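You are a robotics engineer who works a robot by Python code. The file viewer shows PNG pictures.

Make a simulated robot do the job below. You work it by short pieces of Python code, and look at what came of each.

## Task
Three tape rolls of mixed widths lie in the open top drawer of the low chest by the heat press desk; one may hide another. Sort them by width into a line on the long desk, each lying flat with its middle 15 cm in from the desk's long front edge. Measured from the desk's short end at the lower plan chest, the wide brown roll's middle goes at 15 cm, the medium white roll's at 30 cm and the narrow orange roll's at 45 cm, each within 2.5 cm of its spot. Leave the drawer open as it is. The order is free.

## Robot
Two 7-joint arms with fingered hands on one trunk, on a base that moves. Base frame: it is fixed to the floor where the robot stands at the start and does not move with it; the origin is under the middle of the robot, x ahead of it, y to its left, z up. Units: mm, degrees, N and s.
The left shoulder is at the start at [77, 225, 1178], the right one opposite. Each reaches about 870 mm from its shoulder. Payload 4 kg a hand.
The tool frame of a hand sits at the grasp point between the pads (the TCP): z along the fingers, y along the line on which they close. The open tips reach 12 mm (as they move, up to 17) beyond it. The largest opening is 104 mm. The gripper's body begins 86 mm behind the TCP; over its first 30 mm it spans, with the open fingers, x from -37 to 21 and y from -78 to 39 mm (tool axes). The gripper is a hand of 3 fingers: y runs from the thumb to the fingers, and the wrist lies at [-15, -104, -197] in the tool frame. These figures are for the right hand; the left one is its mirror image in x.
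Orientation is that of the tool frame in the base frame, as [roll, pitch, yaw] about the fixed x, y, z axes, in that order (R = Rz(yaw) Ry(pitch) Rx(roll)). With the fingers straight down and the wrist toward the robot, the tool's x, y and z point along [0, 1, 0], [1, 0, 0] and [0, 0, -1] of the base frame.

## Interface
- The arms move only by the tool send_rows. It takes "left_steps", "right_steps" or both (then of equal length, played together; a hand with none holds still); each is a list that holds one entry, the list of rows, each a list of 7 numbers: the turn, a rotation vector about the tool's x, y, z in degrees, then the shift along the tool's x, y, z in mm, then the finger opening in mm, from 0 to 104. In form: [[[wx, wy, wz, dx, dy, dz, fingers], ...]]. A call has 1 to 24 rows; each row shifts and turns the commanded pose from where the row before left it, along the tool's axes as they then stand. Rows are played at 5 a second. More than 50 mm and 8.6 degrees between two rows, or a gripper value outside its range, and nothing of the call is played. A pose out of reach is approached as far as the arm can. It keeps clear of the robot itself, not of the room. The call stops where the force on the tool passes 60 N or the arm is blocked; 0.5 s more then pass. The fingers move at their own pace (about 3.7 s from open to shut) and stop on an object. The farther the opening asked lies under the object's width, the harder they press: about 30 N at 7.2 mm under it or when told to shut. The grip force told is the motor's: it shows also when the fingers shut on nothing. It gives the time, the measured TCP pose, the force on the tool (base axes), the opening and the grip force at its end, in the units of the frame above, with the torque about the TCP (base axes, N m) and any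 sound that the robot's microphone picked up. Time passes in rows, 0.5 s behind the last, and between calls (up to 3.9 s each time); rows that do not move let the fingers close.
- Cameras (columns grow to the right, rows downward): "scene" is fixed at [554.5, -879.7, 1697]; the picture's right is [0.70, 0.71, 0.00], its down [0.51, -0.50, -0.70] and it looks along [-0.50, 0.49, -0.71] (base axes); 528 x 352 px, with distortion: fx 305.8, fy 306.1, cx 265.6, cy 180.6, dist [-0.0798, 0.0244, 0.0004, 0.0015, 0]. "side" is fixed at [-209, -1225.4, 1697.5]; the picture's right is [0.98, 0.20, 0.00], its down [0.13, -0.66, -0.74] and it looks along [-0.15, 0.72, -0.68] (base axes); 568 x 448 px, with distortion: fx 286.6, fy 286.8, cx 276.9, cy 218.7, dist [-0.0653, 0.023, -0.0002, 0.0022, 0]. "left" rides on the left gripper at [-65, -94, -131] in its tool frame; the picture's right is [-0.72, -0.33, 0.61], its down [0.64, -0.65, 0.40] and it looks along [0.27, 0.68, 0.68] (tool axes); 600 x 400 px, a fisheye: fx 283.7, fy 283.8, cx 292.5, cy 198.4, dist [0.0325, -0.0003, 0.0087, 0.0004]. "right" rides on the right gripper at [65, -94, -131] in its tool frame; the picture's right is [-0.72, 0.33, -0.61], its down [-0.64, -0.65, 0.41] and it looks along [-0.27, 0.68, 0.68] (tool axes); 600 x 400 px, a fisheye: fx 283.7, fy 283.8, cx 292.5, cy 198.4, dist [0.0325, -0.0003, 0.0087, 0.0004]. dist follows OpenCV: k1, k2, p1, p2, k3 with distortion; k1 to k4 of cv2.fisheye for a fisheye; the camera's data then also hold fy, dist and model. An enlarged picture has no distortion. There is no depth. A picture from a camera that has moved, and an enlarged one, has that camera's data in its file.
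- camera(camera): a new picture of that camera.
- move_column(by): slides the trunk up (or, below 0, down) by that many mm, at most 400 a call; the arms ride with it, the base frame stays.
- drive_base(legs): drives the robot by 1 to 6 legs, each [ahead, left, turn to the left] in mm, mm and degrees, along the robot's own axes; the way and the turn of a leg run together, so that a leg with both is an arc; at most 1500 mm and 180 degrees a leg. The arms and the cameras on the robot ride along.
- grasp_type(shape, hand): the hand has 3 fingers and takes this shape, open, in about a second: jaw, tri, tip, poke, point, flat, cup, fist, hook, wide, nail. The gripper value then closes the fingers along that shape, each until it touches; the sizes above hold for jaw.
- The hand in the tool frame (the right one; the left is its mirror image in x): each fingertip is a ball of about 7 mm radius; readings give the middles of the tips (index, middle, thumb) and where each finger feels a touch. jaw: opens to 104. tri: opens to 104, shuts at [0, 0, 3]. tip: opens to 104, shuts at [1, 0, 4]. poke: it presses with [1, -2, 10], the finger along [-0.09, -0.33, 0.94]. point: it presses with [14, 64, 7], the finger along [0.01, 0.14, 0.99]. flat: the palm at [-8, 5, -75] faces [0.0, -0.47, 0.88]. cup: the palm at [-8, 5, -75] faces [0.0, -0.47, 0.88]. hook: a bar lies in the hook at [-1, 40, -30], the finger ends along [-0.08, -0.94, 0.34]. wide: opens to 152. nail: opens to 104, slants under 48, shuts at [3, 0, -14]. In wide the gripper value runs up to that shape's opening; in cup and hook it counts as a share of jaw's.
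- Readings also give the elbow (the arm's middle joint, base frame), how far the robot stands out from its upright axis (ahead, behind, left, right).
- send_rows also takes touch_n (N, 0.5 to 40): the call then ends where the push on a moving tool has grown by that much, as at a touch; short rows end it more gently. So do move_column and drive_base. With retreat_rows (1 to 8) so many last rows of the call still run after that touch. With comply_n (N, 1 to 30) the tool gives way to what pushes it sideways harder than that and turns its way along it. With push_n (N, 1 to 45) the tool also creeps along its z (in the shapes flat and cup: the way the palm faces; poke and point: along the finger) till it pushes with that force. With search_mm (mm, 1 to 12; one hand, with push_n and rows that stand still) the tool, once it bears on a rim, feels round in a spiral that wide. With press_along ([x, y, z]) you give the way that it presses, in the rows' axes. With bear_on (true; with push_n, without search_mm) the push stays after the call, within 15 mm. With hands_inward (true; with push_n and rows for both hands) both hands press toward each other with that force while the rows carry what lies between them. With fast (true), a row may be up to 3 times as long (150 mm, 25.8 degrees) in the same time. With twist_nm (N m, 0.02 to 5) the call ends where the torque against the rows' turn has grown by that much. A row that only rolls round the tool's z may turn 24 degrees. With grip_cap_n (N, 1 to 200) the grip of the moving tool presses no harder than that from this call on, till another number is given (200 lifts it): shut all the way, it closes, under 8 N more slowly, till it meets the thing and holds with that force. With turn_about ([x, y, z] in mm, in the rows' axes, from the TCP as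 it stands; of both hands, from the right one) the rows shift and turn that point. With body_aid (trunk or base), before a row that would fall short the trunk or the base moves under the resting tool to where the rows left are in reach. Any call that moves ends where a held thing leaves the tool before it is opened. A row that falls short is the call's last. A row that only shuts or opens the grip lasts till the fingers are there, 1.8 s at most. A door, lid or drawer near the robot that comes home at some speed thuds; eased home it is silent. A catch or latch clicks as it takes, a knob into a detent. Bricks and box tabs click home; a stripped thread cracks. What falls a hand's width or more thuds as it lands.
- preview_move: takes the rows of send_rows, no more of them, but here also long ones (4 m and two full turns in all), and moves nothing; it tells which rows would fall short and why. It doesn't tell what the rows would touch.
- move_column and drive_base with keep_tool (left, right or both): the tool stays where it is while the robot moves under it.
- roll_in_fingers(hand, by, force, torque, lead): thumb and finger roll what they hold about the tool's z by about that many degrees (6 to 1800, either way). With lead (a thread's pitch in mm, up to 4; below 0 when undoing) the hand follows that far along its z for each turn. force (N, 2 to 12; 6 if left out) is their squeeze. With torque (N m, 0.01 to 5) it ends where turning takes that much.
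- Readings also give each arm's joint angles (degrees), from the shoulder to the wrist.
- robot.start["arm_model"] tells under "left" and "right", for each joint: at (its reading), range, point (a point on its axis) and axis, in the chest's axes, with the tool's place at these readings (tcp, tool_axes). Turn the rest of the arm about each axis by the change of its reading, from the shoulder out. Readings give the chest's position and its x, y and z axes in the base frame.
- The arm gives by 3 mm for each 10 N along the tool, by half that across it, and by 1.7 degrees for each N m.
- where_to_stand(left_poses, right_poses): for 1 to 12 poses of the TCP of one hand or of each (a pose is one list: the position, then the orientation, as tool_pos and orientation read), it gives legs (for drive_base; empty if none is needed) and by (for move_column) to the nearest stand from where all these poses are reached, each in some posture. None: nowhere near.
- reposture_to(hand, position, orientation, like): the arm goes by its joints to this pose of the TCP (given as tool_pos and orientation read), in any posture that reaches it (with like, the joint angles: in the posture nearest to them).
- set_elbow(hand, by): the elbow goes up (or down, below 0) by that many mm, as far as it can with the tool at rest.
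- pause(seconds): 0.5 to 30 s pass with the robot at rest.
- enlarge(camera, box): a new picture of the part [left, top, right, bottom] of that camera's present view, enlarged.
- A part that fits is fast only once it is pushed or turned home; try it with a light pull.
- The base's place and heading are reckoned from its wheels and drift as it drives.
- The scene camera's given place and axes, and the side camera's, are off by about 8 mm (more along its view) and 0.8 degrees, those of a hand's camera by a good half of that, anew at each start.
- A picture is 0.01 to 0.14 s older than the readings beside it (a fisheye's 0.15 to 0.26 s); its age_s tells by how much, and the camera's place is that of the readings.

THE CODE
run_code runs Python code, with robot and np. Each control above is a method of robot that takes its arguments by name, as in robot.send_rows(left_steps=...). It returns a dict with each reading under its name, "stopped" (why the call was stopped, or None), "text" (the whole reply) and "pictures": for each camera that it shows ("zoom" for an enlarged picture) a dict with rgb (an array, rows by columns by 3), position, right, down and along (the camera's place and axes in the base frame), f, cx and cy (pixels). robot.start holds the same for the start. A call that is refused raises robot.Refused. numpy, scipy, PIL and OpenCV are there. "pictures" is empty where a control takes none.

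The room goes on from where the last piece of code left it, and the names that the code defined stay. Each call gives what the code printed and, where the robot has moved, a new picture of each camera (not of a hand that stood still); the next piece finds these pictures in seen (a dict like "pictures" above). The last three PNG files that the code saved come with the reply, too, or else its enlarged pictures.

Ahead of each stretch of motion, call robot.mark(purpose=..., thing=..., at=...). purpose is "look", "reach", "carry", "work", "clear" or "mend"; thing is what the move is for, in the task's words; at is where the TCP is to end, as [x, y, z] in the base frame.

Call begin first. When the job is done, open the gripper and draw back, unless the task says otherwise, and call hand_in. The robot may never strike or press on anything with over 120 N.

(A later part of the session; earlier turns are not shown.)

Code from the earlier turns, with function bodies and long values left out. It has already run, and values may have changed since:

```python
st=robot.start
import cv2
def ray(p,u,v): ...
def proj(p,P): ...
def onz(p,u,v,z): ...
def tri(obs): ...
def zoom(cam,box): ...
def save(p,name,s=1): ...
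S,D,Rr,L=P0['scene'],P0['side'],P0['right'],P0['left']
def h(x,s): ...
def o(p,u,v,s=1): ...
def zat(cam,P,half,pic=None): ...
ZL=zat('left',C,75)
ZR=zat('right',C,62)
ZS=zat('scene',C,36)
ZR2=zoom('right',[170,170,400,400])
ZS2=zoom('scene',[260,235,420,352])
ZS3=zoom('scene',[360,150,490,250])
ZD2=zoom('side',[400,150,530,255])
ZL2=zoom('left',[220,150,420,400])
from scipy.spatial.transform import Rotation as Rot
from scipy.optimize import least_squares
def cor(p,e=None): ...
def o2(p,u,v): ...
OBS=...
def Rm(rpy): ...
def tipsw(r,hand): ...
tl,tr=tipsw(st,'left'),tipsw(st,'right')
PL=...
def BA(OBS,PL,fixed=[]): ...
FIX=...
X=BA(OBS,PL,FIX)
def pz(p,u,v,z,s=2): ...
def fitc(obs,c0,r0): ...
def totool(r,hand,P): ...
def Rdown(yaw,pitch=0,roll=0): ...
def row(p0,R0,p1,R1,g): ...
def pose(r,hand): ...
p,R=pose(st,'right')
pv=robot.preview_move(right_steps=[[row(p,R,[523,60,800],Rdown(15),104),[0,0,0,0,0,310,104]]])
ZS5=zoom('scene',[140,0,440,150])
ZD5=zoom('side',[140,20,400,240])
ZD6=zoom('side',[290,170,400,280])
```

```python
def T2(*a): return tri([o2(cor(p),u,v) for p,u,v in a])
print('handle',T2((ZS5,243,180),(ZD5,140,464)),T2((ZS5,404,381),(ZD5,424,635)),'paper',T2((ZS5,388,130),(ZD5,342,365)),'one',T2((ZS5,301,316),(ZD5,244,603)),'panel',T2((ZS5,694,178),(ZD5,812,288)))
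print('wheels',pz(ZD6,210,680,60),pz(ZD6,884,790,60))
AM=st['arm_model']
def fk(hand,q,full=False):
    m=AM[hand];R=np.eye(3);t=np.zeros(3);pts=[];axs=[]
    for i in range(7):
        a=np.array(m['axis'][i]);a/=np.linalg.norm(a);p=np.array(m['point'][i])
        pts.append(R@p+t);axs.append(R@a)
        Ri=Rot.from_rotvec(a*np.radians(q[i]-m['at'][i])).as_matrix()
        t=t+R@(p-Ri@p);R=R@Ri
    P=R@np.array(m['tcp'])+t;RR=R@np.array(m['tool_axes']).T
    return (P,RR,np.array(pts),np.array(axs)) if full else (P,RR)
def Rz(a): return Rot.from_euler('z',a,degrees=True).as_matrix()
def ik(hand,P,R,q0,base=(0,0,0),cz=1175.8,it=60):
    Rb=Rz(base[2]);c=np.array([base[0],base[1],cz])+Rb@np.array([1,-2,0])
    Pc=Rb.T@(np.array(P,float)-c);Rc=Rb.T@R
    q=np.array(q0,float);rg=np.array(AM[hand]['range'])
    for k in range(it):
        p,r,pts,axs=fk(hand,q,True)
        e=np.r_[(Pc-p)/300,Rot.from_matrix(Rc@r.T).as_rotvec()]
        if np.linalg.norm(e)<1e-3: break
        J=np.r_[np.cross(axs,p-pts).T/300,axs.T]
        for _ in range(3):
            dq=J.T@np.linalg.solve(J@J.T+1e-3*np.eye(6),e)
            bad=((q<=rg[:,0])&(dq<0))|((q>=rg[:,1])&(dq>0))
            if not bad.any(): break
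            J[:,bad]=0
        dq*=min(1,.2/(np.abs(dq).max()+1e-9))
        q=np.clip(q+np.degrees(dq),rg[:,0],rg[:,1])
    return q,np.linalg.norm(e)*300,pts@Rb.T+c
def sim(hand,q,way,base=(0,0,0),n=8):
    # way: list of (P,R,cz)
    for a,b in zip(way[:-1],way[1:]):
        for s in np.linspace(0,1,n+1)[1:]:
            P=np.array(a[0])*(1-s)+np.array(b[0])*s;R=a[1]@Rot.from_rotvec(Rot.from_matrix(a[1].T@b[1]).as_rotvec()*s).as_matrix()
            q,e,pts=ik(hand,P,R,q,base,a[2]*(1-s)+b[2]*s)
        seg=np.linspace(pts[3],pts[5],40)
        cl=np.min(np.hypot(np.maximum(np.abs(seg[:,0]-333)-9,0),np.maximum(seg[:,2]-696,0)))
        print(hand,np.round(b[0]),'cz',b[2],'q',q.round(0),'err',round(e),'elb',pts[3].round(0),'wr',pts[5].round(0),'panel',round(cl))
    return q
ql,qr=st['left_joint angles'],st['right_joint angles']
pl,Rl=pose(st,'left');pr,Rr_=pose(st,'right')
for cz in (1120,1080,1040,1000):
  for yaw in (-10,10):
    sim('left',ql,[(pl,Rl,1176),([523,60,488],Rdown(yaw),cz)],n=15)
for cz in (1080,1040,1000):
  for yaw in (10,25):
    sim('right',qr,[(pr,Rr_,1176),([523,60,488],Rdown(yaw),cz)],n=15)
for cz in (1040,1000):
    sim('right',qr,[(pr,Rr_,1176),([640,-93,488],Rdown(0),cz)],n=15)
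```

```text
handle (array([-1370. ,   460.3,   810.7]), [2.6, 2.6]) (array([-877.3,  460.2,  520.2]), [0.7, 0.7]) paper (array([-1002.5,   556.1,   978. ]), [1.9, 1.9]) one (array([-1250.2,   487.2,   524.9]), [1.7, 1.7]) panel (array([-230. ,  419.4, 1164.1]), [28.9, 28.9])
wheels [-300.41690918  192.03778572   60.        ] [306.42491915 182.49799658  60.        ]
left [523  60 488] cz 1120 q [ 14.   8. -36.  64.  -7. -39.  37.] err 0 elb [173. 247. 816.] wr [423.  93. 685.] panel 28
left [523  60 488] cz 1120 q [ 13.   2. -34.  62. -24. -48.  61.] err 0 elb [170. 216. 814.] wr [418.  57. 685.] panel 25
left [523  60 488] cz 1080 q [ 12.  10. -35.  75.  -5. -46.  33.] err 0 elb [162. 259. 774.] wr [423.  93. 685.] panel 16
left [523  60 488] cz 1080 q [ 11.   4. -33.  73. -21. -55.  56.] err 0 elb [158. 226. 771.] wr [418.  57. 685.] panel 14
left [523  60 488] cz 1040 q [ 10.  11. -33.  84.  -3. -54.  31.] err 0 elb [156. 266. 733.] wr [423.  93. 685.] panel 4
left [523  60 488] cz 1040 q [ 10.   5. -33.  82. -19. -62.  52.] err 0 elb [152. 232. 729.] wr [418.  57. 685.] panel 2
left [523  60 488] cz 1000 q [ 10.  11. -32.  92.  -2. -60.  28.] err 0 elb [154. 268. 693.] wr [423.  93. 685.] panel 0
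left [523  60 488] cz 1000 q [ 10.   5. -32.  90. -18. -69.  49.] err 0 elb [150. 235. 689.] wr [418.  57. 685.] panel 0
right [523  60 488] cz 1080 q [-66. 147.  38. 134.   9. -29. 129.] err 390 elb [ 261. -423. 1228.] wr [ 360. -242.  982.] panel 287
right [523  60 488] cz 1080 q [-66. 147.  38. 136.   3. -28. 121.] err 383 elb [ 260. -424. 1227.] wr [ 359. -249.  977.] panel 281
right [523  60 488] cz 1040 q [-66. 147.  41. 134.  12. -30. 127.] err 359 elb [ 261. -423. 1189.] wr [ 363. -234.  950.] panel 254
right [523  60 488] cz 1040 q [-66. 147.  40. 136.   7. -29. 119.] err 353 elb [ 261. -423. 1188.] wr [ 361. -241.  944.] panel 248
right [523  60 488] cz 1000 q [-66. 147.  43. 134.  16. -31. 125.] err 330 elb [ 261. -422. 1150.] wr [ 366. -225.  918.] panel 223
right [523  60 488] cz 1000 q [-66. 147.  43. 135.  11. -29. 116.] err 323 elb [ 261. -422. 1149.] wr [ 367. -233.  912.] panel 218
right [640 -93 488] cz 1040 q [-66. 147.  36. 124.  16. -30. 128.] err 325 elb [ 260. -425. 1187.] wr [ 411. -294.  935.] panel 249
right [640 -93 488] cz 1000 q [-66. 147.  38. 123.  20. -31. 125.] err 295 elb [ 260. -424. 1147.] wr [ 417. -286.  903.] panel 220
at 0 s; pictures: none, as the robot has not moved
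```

```python
def pclear(pts):
    seg=np.r_[np.linspace(pts[3],pts[5],40),np.linspace(pts[1],pts[3],20)]
    return np.min(np.hypot(np.maximum(np.abs(seg[:,0]-(331+.024*seg[:,1]))-9,0),np.maximum(seg[:,2]-696,0)))
def fam(hand,P,R,base=(0,0,0),cz=1176,N=40,seed=0,show=True):
    rs=np.random.RandomState(seed);rg=np.array(AM[hand]['range']);out=[]
    for i in range(N):
        q0=rs.uniform([-40,-10,-140,30,-90,-100,-90],[120,90,60,120,90,0,90])
        q,e,pts=ik(hand,P,R,q0,base,cz)
        if e<1 and q[5]<20 and abs(q[4])<140: out.append((q,pts))
    out.sort(key=lambda a:a[1][3][2]);last=-1e9
    for q,pts in out:
        if show and pts[3][2]-last>22: print('  ',q.round(0),'elb',pts[3].round(0),'panel',round(pclear(pts)));last=pts[3][2]
    return out
for cz in (1120,1060,1000):
    print('left white',cz);fam('left',[523,60,488],Rdown(0),cz=cz)
for cz in (1060,1000):
    print('right white',cz);fam('right',[523,60,488],Rdown(25),cz=cz)
for cz in (1060,1000):
    print('right brown',cz);fam('right',[640,-93,488],Rdown(0),cz=cz)
```

```text
left white 1120
   [  9.  -4. -20.  63. -22. -40.  36.] elb [146. 192. 810.] panel 22
   [ 22.  14. -54.  64.  -9. -46.  67.] elb [211. 271. 833.] panel 35
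   [ 33.  20. -75.  65.  -1. -47.  86.] elb [262. 290. 866.] panel 50
   [ 44.  21. -94.  65.   6. -47. 102.] elb [305. 285. 901.] panel 62
   [  52.   19. -108.   65.   11.  -46.  113.] elb [333. 268. 927.] panel 68
left white 1060
   [  6.  -1. -22.  79. -18. -52.  31.] elb [130. 204. 745.] panel 5
   [ 23.  21. -55.  80.  -3. -57.  66.] elb [217. 305. 784.] panel 23
   [ 29.  25. -66.  80.   1. -57.  76.] elb [248. 319. 806.] panel 35
   [ 40.  28. -82.  80.   7. -56.  90.] elb [294. 325. 844.] panel 52
   [ 48.  29. -92.  80.  10. -55.  99.] elb [321. 319. 871.] panel 62
   [  58.   27. -107.   80.   15.  -53.  112.] elb [354. 298. 908.] panel 70
   [  72.   19. -129.   80.   21.  -47.  133.] elb [389. 240. 960.] panel 75
left white 1000
   [  4.  -3. -21.  91. -16. -62.  26.] elb [122. 198. 684.] panel 0
   [ -0. -23.  -3.  90. -25. -54.   3.] elb [ 99.  99. 707.] panel 0
   [ 25.  26. -56.  92.   2. -66.  65.] elb [230. 330. 739.] panel 10
   [ 33.  30. -66.  92.   6. -66.  75.] elb [263. 344. 768.] panel 25
   [ 44.  34. -80.  92.  11. -64.  88.] elb [305. 349. 809.] panel 48
   [ 52.  34. -91.  92.  15. -62.  97.] elb [334. 343. 842.] panel 61
   [  64.   33. -106.   92.   19.  -58.  111.] elb [368. 320. 887.] panel 71
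   [  93.    9. -147.   91.   26.  -43.  157.] elb [406. 166. 993.] panel 76
right white 1060
   [ 14.  -7. -28.  66.  -6. -45.  11.] elb [ 171. -166.  761.] panel 17
   [ 28.   8. -56.  67.   5. -45.  40.] elb [ 240. -233.  786.] panel 35
   [ 36.  13. -69.  68.   9. -44.  53.] elb [ 276. -248.  810.] panel 52
   [ 46.  15. -85.  68.  14. -42.  70.] elb [ 317. -249.  847.] panel 72
   [  56.   15. -100.   68.   17.  -39.   85.] elb [ 348. -235.  884.] panel 84
right white 1000
   [ 11. -10. -25.  79.  -7. -56.   5.] elb [ 155. -156.  699.] panel 0
   [ 25.  10. -50.  80.   6. -56.  34.] elb [ 231. -244.  721.] panel 7
   [ 36.  17. -65.  81.  12. -54.  50.] elb [ 280. -270.  757.] panel 32
   [ 42.  19. -73.  81.  15. -53.  58.] elb [ 304. -276.  779.] panel 49
   [ 49.  21. -83.  81.  18. -50.  68.] elb [ 332. -276.  809.] panel 68
   [ 61.  21. -98.  81.  21. -46.  84.] elb [ 367. -261.  857.] panel 85
   [  68.   19. -107.   81.   23.  -44.   93.] elb [ 383. -243.  886.] panel 90
right brown 1060
   [ 27.  -4.  -6.  51. -13. -41.  22.] elb [ 241. -185.  789.] panel 56
   [ 37.  15. -51.  51.   9. -42.  55.] elb [ 289. -262.  822.] panel 88
   [ 44.  19. -68.  52.  17. -40.  68.] elb [ 314. -274.  849.] panel 111
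   [ 56.  21. -95.  52.  27. -35.  87.] elb [ 351. -269.  894.] panel 143
   [  66.   18. -118.   52.   34.  -29.  105.] elb [ 375. -243.  929.] panel 161
right brown 1000
   [ 24.  -6.  -3.  66. -12. -53.  15.] elb [ 223. -176.  721.] panel 12
   [ 30.  14. -34.  67.   5. -54.  41.] elb [ 262. -267.  743.] panel 31
   [ 37.  21. -50.  67.  13. -53.  54.] elb [ 290. -296.  771.] panel 57
   [ 43.  26. -63.  67.  19. -51.  64.] elb [ 313. -310.  799.] panel 82
   [ 51.  29. -77.  67.  24. -47.  75.] elb [ 338. -315.  833.] panel 112
   [ 60.  30. -93.  68.  29. -43.  87.] elb [ 363. -307.  870.] panel 140
   [  67.   28. -106.   67.   33.  -39.   96.] elb [ 380. -292.  898.] panel 155
   [  87.   13. -147.   67.   36.  -24.  138.] elb [ 406. -193.  967.] panel 176
at 0 s; pictures: none, as the robot has not moved
```

```python
CZ=1046
Wc=np.array([523.2,59.6]);Bc=np.array([639.8,-92.6]);RW=42.3
def dirv(a): return np.array([np.cos(np.radians(a)),np.sin(np.radians(a))])
gW=np.r_[Wc+RW*dirv(-5),488];gB=np.r_[Bc-RW*dirv(20),490]
print(gW,gB)
print('left grasp');fam('left',gW,Rdown(-5),cz=CZ)
print('left pre');fam('left',[540,55,730],Rdown(-5),cz=CZ)
print('right grasp');fam('right',gB,Rdown(20),cz=CZ)
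print('right pre');fam('right',[520,-230,790],Rdown(15),cz=CZ)
up=np.array([0,0,130])
p,R=pose(st,'right')
a=np.array([560,-230,790])+up
print(robot.preview_move(right_steps=[[row(p,R,a,Rdown(15),104),row(a,Rdown(15),gB+up+[0,-60,0],Rdown(20),104)]])['text'])
```

```text
[565.33903573  55.91331208 488.        ] [ 600.05100214 -107.06745206  490.        ]
left grasp
   [ 12.  -6. -13.  73. -13. -49.  17.] elb [162. 179. 741.] panel 12
   [ 26.  18. -50.  74.   2. -52.  53.] elb [235. 289. 775.] panel 34
   [ 32.  23. -61.  74.   6. -52.  64.] elb [263. 306. 798.] panel 49
   [ 40.  26. -73.  74.  11. -51.  75.] elb [295. 315. 827.] panel 68
   [ 54.  27. -96.  74.  17. -47.  95.] elb [345. 305. 883.] panel 97
   [  61.   26. -107.   74.   19.  -45.  105.] elb [365. 289. 909.] panel 105
   [  70.   22. -121.   74.   22.  -41.  119.] elb [386. 258. 941.] panel 112
left pre
   [ 18.  -3. -17. 112.  -8. -93.  15.] elb [193. 191. 750.] panel 122
   [ 27.  18. -32. 113.   9. -93.  39.] elb [248. 296. 785.] panel 119
   [ 34.  28. -41. 113.  17. -91.  51.] elb [279. 339. 823.] panel 137
   [ 38.  33. -47. 113.  21. -88.  57.] elb [294. 356. 848.] panel 156
   [ 42.  36. -51. 113.  24. -86.  62.] elb [306. 367. 870.] panel 175
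   [ 50.  42. -60. 114.  29. -82.  70.] elb [327. 380. 910.] panel 214
   [ 58.  45. -70. 114.  33. -78.  78.] elb [344. 386. 951.] panel 247
   [ 74.  48. -87. 114.  38. -69.  90.] elb [ 368.  377. 1025.] panel 250
   [ 84.  48. -99. 114.  41. -63.  98.] elb [ 379.  361. 1070.] panel 250
   [ 121.   24. -143.  113.   37.  -34.  143.] elb [ 374.  195. 1220.] panel 250
right grasp
   [ 17.  -3.  -2.  67.   8. -48. -16.] elb [ 195. -201.  751.] panel 26
   [ 23.  17. -32.  68.  20. -43.  12.] elb [ 228. -291.  773.] panel 42
   [ 34.  28. -58.  68.  26. -36.  36.] elb [ 274. -335.  819.] panel 78
   [ 40.  31. -69.  68.  27. -33.  46.] elb [ 295. -342.  842.] panel 95
   [ 49.  34. -85.  68.  26. -29.  62.] elb [ 325. -342.  876.] panel 118
   [  59.   33. -103.   68.   22.  -25.   84.] elb [ 356. -326.  915.] panel 139
right pre
   [  17.   14.    7.  123.   23. -103.   -4.] elb [ 197. -299.  760.] panel 129
   [ 16.  27.  -0. 123.  32. -97.   8.] elb [ 192. -365.  784.] panel 146
   [ 17.  36.  -5. 123.  37. -92.  15.] elb [ 191. -402.  807.] panel 162
   [ 17.  42.  -9. 124.  41. -88.  20.] elb [ 192. -429.  829.] panel 178
   [ 19.  50. -14. 124.  45. -82.  27.] elb [ 193. -459.  863.] panel 203
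   [ 33.  73. -38. 125.  52. -64.  44.] elb [ 208. -510.  981.] panel 288
   [ 51.  82. -61. 125.  54. -53.  53.] elb [ 221. -514. 1051.] panel 305
   [ 68.  84. -82. 126.  53. -46.  60.] elb [ 232. -506. 1095.] panel 305
   [  96.   82. -115.  125.   48.  -37.   72.] elb [ 250. -482. 1157.] panel 305
   [ 112.   76. -135.  125.   41.  -29.   86.] elb [ 266. -453. 1201.] panel 305
   [ 121.   70. -147.  124.   32.  -24.  101.] elb [ 279. -422. 1232.] panel 305
every row is in reach
right fingertips at the last pose, as now bent (base frame): [[653.0, -141.0, 619.0], [660.0, -156.0, 618.0], [545.0, -186.0, 620.0]]
at 0 s; pictures: scene, side
```

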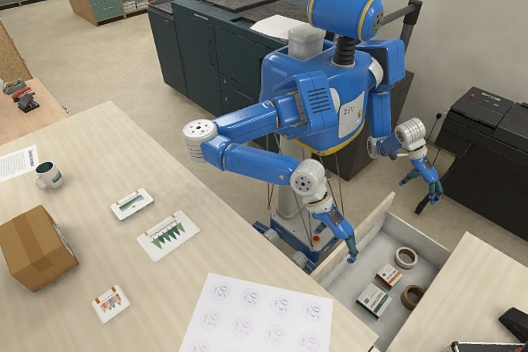

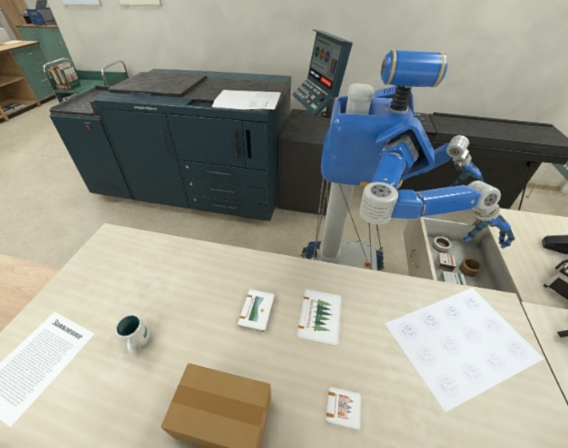

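```python
def jpath(hand,q0,q1,base=(0,0,0),cz=1046):
    for s in np.linspace(0,1,6):
        q=np.array(q0)*(1-s)+np.array(q1)*s;P,R,pts,_=fk(hand,q,True);c=np.array([base[0],base[1],cz]);Rb=Rz(base[2])
        print(round(s,1),(Rb@P+c).round(0),'z',(Rb@R[:,2]).round(2),'elb',(Rb@pts[3]+c).round(0))
qLpre,e,_=ik('left',[545,55,720],Rdown(-5),[60,42,-75,113,33,-76,80],cz=CZ);print(qLpre.round(0))
jpath('left',ql,qLpre)
qRpre,e,_=ik('right',[520,-230,790],Rdown(15),[33,73,-38,125,52,-64,44],cz=CZ);print(qRpre.round(0))
jpath('right',qr,qRpre)
```

```text
[ 60.  45. -73. 112.  33. -75.  80.]
0.0 [439. -13. 798.] z [ 0. -0. -1.] elb [202. 173. 757.]
0.2 [460. -42. 794.] z [ 0.12  0.   -0.99] elb [246. 219. 775.]
0.4 [475. -53. 775.] z [ 0.16  0.   -0.99] elb [286. 265. 806.]
0.6 [492. -39. 749.] z [ 0.13  0.01 -0.99] elb [319. 308. 850.]
0.8 [515.  -1. 728.] z [ 0.07  0.02 -1.  ] elb [340. 348. 903.]
1.0 [544.  57. 720.] z [ 0.  0. -1.] elb [348. 386. 961.]
[ 33.  73. -38. 124.  53. -64.  44.]
0.0 [ 370. -427.  864.] z [ 0. -0. -1.] elb [ -45. -526. 1045.]
0.2 [ 401. -397.  836.] z [ 0.01  0.08 -1.  ] elb [  -8. -533. 1005.]
0.4 [ 435. -355.  814.] z [ 0.    0.12 -0.99] elb [  41. -535.  976.]
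0.6 [ 467. -309.  800.] z [-0.01  0.13 -0.99] elb [  96. -531.  962.]
0.8 [ 495. -264.  792.] z [-0.02  0.09 -1.  ] elb [ 153. -522.  964.]
1.0 [ 519. -228.  790.] z [ 0.  0. -1.] elb [ 207. -509.  982.]
at 0 s; pictures: none, as the robot has not moved
```

```python
def rpy(R): return Rot.from_matrix(R).as_euler('xyz',degrees=True).round(2).tolist()
def show(r,hands=('left','right')):
    global last;last=r
    print('t',r['time'],'stopped',r['stopped'],'base',r['robot x, y, heading'],'chest',r['chest position'],'out',r['stands out'])
    for hd in hands:
        print(' ',hd,{k[len(hd)+1:]:v for k,v in r.items() if k.startswith(hd)})
    ex={k:v for k,v in r.items() if k not in st and not k.startswith(('left','right'))}
    if ex: print(' ',ex)
robot.mark(purpose='reach',thing='medium white roll',at=gW.round().tolist())
r=robot.move_column(by=-130);show(r)
if not r['stopped']:
    r=robot.reposture_to(hand='left',position=[545,55,720],orientation=rpy(Rdown(-5)),like=qLpre.round(1).tolist());show(r)
```

```text
t 2.2 stopped None base [-0.1, -0.6, 0.1] chest [1.9, -2.8, 1046.1] out [517.0, 306.0, 288.0, 594.0]
  left {'tool_pos': [442.1, -18.0, 797.3], 'orientation': [-179.8, 0.0, 90.1], 'force': [0.6, 0.3, -0.2], 'wrist_torque': [0.03, 0.0, 0.02], 'gripper_width': 103.4, 'finger_force': 0.0, 'shape': 'jaw', 'fingertips': [[-6.5, 58.5, 3.4], [11.7, 58.9, 3.3], [-0.1, -59.0, 2.0]], 'joint angles': [21.1, -5.1, -36.5, 125.5, -18.0, -115.4, 32.6], 'elbow': [203.1, 170.6, 756.4]}
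  right {'tool_pos': [371.3, -432.0, 861.0], 'orientation': [-179.8, -0.1, 90.1], 'force': [-0.5, 0.1, 0.4], 'wrist_torque': [0.0, 0.01, -0.03], 'gripper_width': 103.5, 'finger_force': 0.0, 'shape': 'jaw', 'fingertips': [[7.3, 57.8, 2.8], [-11.5, 58.7, 3.1], [-0.1, -59.8, 2.4]], 'joint angles': [-51.7, 77.4, 50.9, 133.5, 75.7, -58.7, 24.1], 'elbow': [-41.7, -531.7, 1045.3]}
t 5.1 stopped None base [-0.1, -0.6, 0.1] chest [0.8, -0.7, 1047.3] out [622.0, 305.0, 446.0, 593.0]
  left {'tool_pos': [545.1, 55.5, 719.7], 'orientation': [-180.0, 0.1, 84.9], 'force': [0.5, 0.4, -0.3], 'wrist_torque': [0.0, -0.01, 0.0], 'gripper_width': 103.4, 'finger_force': 0.1, 'shape': 'jaw', 'fingertips': [[-6.5, 58.5, 3.4], [11.7, 58.9, 3.3], [-0.1, -59.0, 2.0]], 'joint angles': [60.3, 45.8, -73.5, 112.7, 33.2, -74.8, 80.3], 'elbow': [348.5, 384.4, 961.1]}
  right {'tool_pos': [372.4, -431.0, 860.9], 'orientation': [-179.8, -0.1, 90.1], 'force': [0.4, 0.8, -0.6], 'wrist_torque': [0.02, -0.02, -0.01], 'gripper_width': 103.5, 'finger_force': 0.2, 'shape': 'jaw', 'fingertips': [[7.3, 57.8, 2.8], [-11.5, 58.7, 3.1], [-0.1, -59.8, 2.4]], 'joint angles': [-51.8, 77.3, 50.6, 133.4, 75.6, -58.5, 23.8], 'elbow': [-42.7, -528.6, 1043.8]}
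at 5 s; pictures: scene, right, left, side
```

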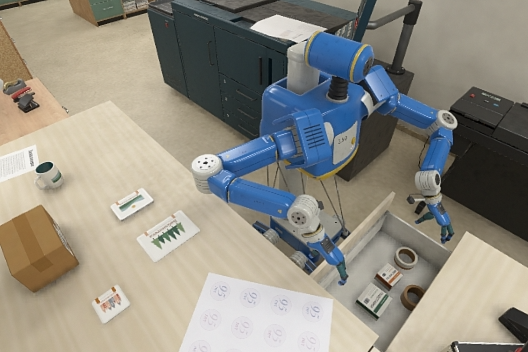

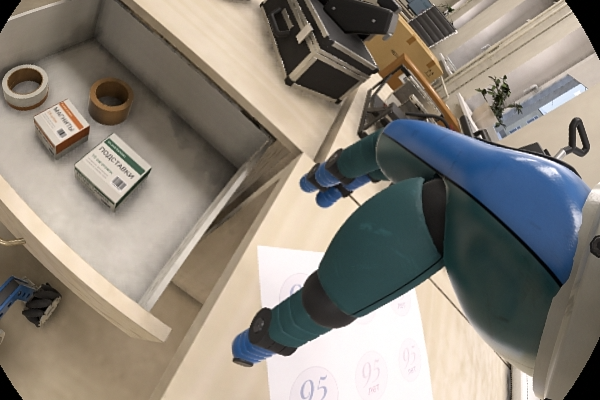

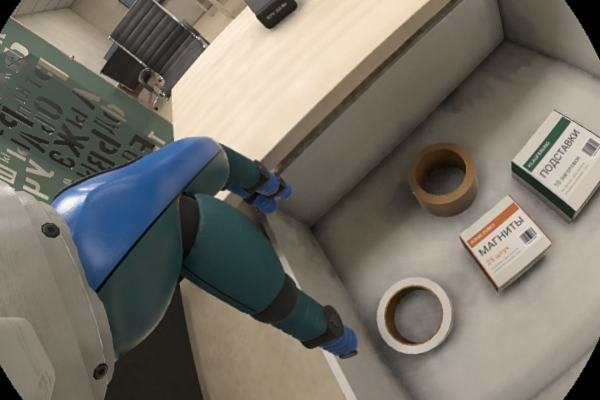

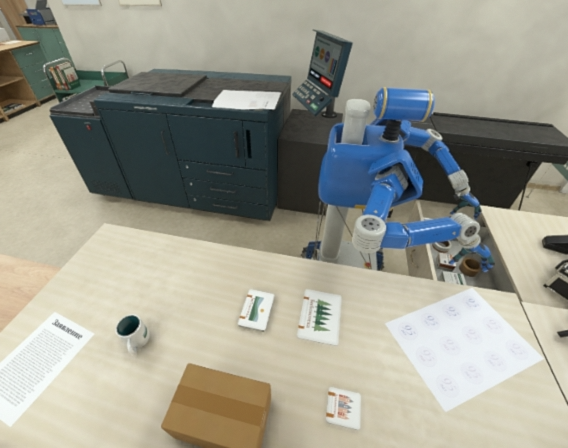

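```python
def zp(cam,P,half):
    p=robot.camera(camera=cam)['pictures'][cam];p['cam']=cam
    z=zat(cam,P,half,cor(p));z['cam']=cam;return z
def circ(c,z,r,n=48):
    a=np.linspace(0,2*np.pi,n,endpoint=False);return np.c_[c[0]+r*np.cos(a),c[1]+r*np.sin(a),np.full(n,z)]
def over(p,sets,name,s=2):
    im=cv2.resize(np.asarray(p['rgb']).astype(np.uint8),None,fx=s,fy=s,interpolation=cv2.INTER_CUBIC)
    for P in sets:
        for u,v in (proj(cor(p),P)+.5)*s-.5:
            if abs(u)<5000 and abs(v)<5000: cv2.circle(im,(int(round(u)),int(round(v))),2,(255,0,0),-1)
    save(im,name)
ZL4=zp('left',[560,-30,500],125);ZR4=zp('right',[560,-80,500],70)
sets=[circ(Wc,497,48.3),circ(Wc,497,36.2),circ(Bc,508.5,48.3),circ(Bc,508.5,36.2),[X[k] for k in('M1','M2','M3','M4','G1','G2','G3','G4','flBL')]]
over(ZL4,sets,'a.png');over(ZR4,sets,'b.png')
```

```text
at 5 s; pictures: a.png, b.png
```

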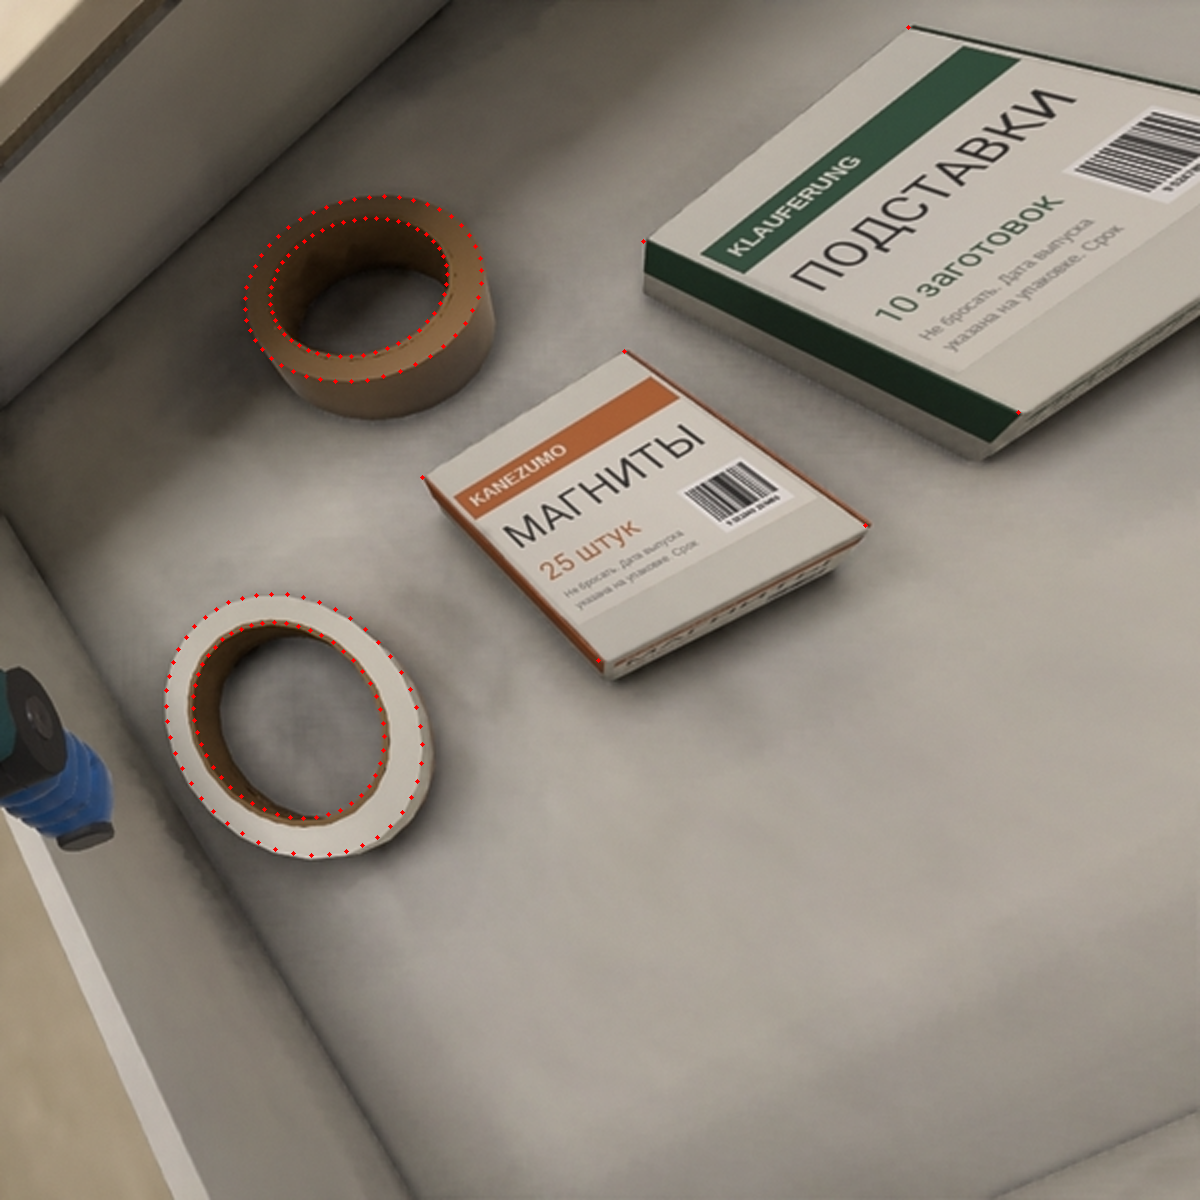

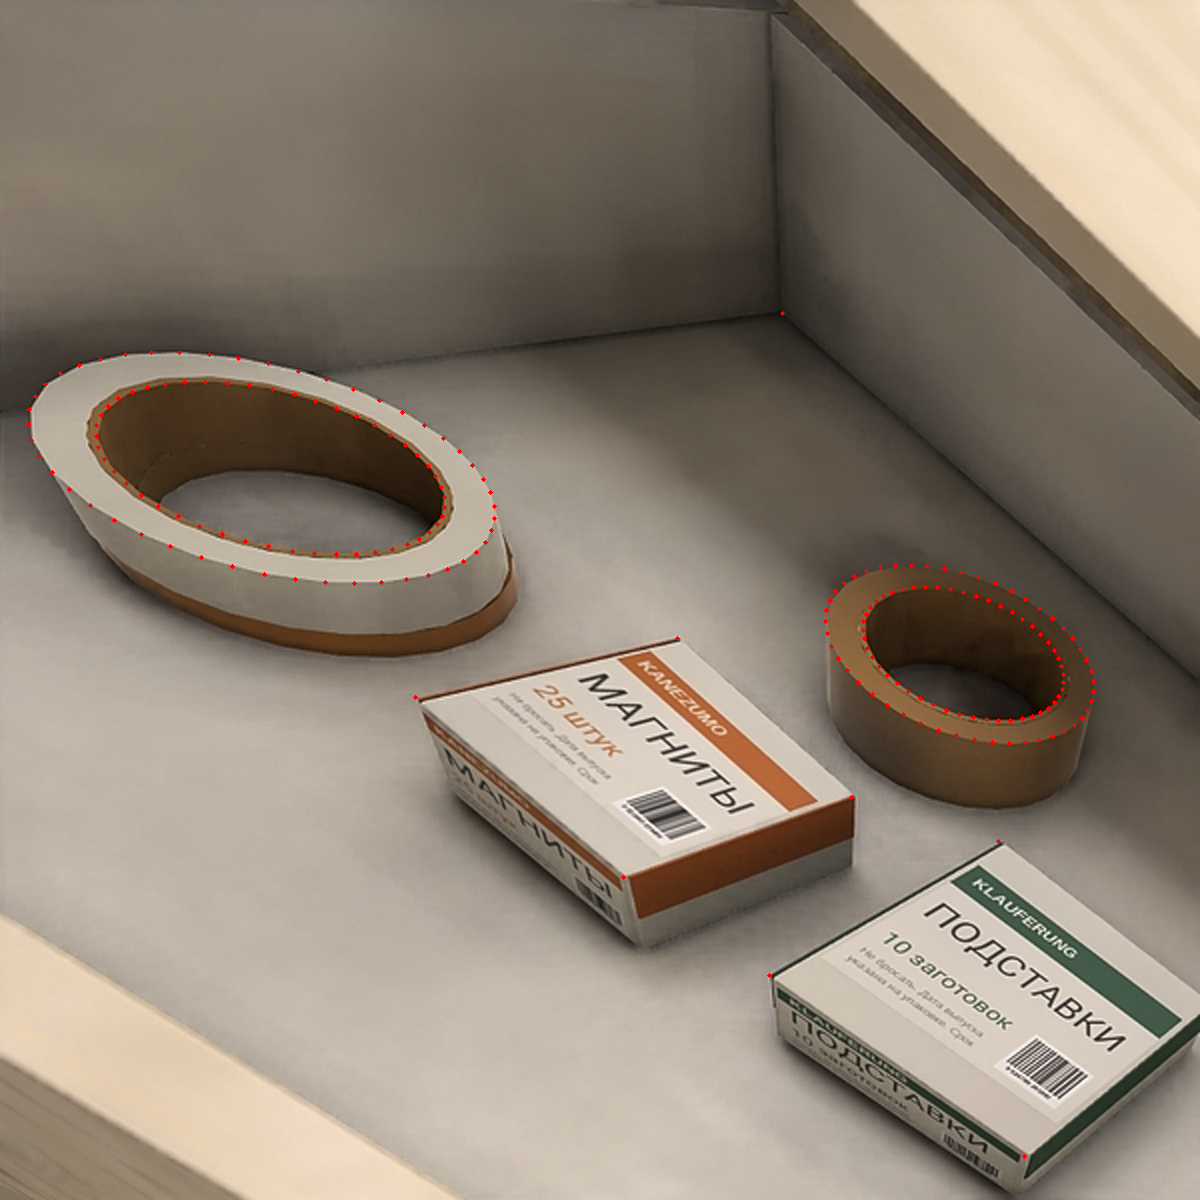

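```python
from scipy.interpolate import PchipInterpolator
def path(hand,way,n,g,r=None,ease=.6):
    p0,R0=pose(r or last,hand)
    Ps=np.array([p0]+[np.array(w[0],float) for w in way]);Rs=[R0]+[w[1] for w in way]
    rv=np.array([Rot.from_matrix(R0.T@R).as_rotvec() for R in Rs])
    d=np.maximum(np.linalg.norm(np.diff(Ps,axis=0),axis=1),np.degrees(np.linalg.norm(np.diff(rv,axis=0),axis=1))*5)+1e-6
    t=np.r_[0,np.cumsum(d)];t/=t[-1]
    f=PchipInterpolator(t,np.c_[Ps,rv])
    s=np.linspace(0,1,n+1)[1:];s=(1-ease)*s+ease*(3*s**2-2*s**3)
    rows=[];p,R=p0,R0
    for i,v in enumerate(f(s)):
        R1=R0@Rot.from_rotvec(v[3:]).as_matrix()
        rows.append([float(x) for x in row(p,R,v[:3],R1,g[i] if hasattr(g,'__len__') else g)]);p,R=v[:3],R1
    a=np.array(rows);assert np.linalg.norm(a[:,3:6],axis=1).max()<50 and np.linalg.norm(a[:,:3],axis=1).max()<8.6,(np.linalg.norm(a[:,3:6],axis=1).max(),np.linalg.norm(a[:,:3],axis=1).max())
    return rows
def still(n,g): return [[0,0,0,0,0,0,g] for _ in range(n)]
lr=path('left',[([563,56,620],Rdown(-5)),([gW[0],gW[1],535],Rdown(-5))],11,38)
rr=path('right',[([470,-320,835],Rdown(12)),([530,-255,760],Rdown(22))],11,34)
pv=robot.preview_move(left_steps=[lr],right_steps=[rr]);print(pv['text'])
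if 'every row' in pv['text']:
    robot.mark(purpose='reach',thing='medium white roll',at=gW.round().tolist())
    r=robot.send_rows(left_steps=[lr],right_steps=[rr]);show(r)
    ZL5=zp('left',[540,50,500],150);over(ZL5,sets+[tipsw(r,'left')],'a.png')
```

```text
every row is in reach
left fingertips at the last pose, as now bent (base frame): [[623.0, 45.0, 532.0], [625.0, 62.0, 531.0], [507.0, 61.0, 533.0]]
right fingertips at the last pose, as now bent (base frame): [[581.0, -228.0, 758.0], [588.0, -243.0, 757.0], [474.0, -277.0, 759.0]]
t 8.4 stopped None base [-0.1, -0.6, 0.1] chest [2.9, -0.9, 1046.5] out [629.0, 304.0, 406.0, 516.0]
  left {'tool_pos': [563.9, 55.6, 534.8], 'orientation': [-179.9, 0.0, 85.0], 'force': [0.8, -0.6, 0.6], 'wrist_torque': [0.0, -0.02, -0.02], 'gripper_width': 37.0, 'finger_force': 0.0, 'shape': 'jaw', 'fingertips': [[-6.0, 26.1, 3.9], [11.3, 26.6, 3.8], [0.1, -26.6, 3.1]], 'joint angles': [48.8, 32.5, -81.8, 84.9, 17.0, -55.3, 82.6], 'elbow': [325.9, 335.4, 871.9], "joints allow a turn about the tool's z of": [120.0, -100.0]}
  right {'tool_pos': [529.8, -255.2, 761.1], 'orientation': [179.8, 0.1, 111.7], 'force': [-0.7, -1.6, 0.2], 'wrist_torque': [-0.03, -0.02, 0.0], 'gripper_width': 33.5, 'finger_force': 0.1, 'shape': 'jaw', 'fingertips': [[6.6, 24.0, 3.4], [-11.5, 24.1, 3.8], [0.9, -25.0, 3.1]], 'joint angles': [-66.3, 144.6, 38.5, 112.4, 45.6, -14.3, 77.5], 'elbow': [254.8, -436.3, 1192.1], "joints allow a turn about the tool's z of": [20.0, 0.0]}
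at 8 s; pictures: scene, right, left, side, a.png
```

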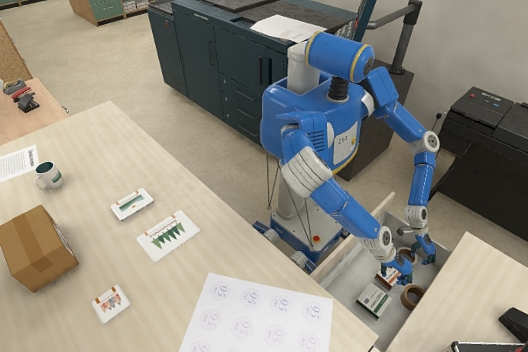

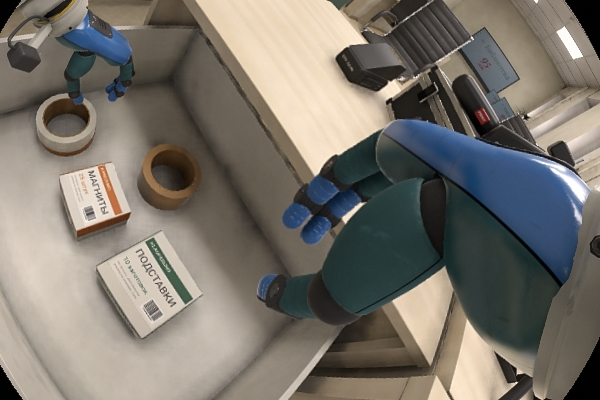

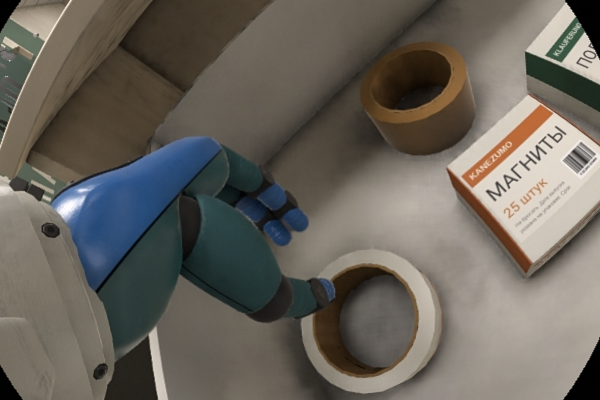

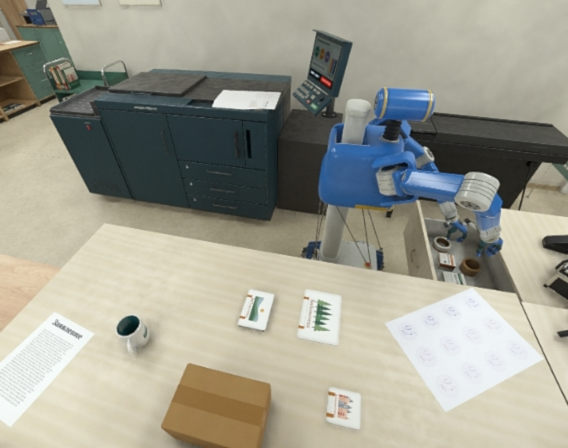

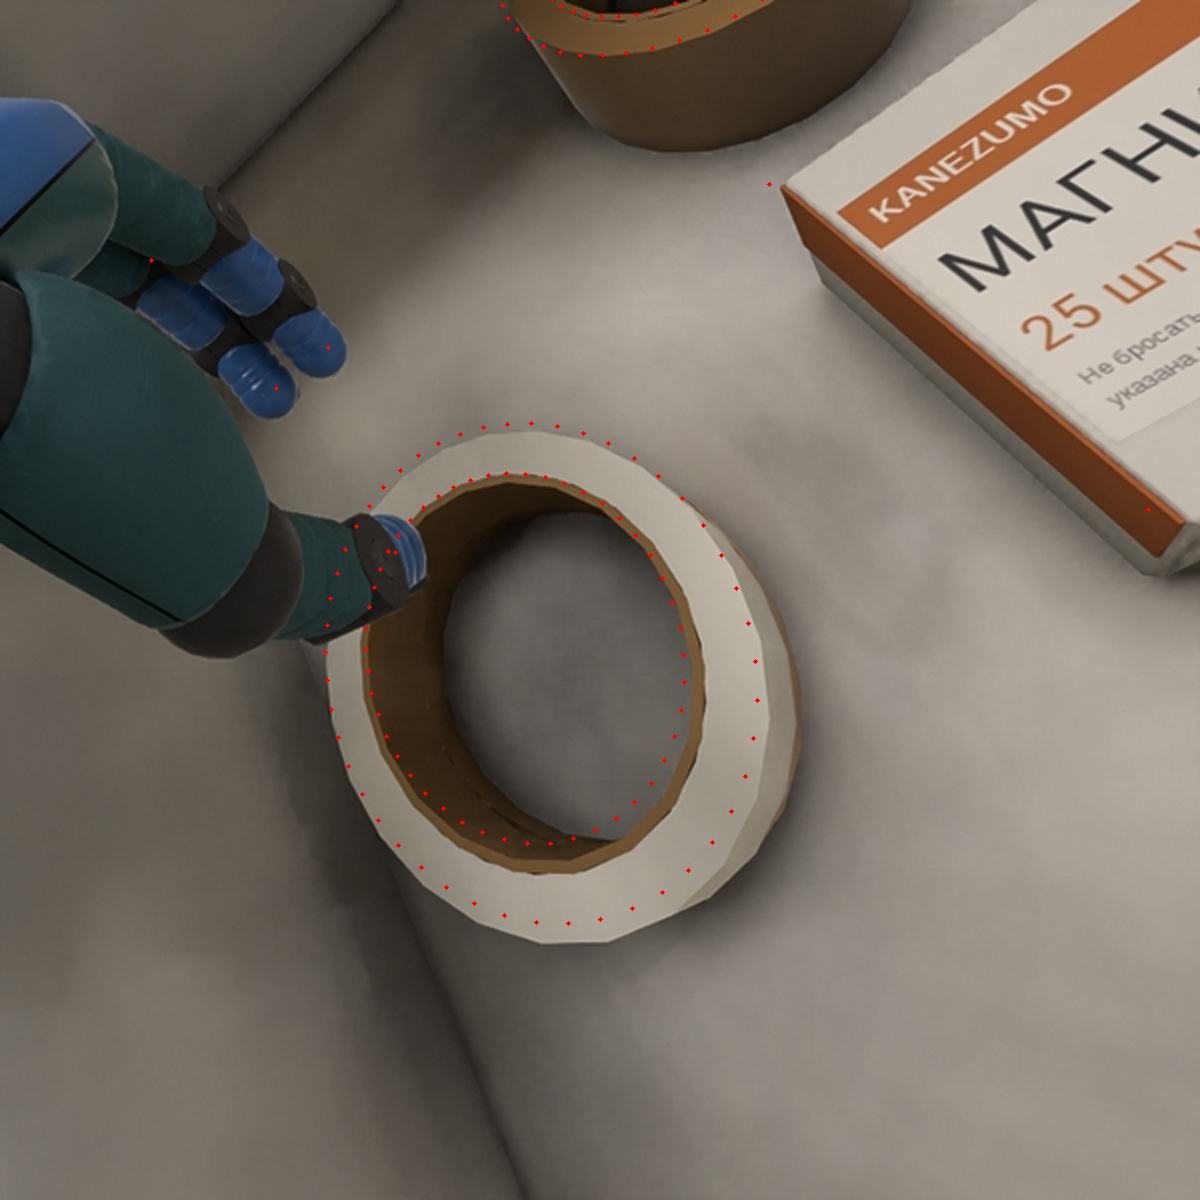

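```python
ZR5=zp('right',[550,0,520],100);over(ZR5,sets+[tipsw(last,'left')],'a.png')
ZL6=zp('left',[560,-90,505],120);save(ZL6,'b.png',2)
```

```text
at 8 s; pictures: a.png, b.png
```

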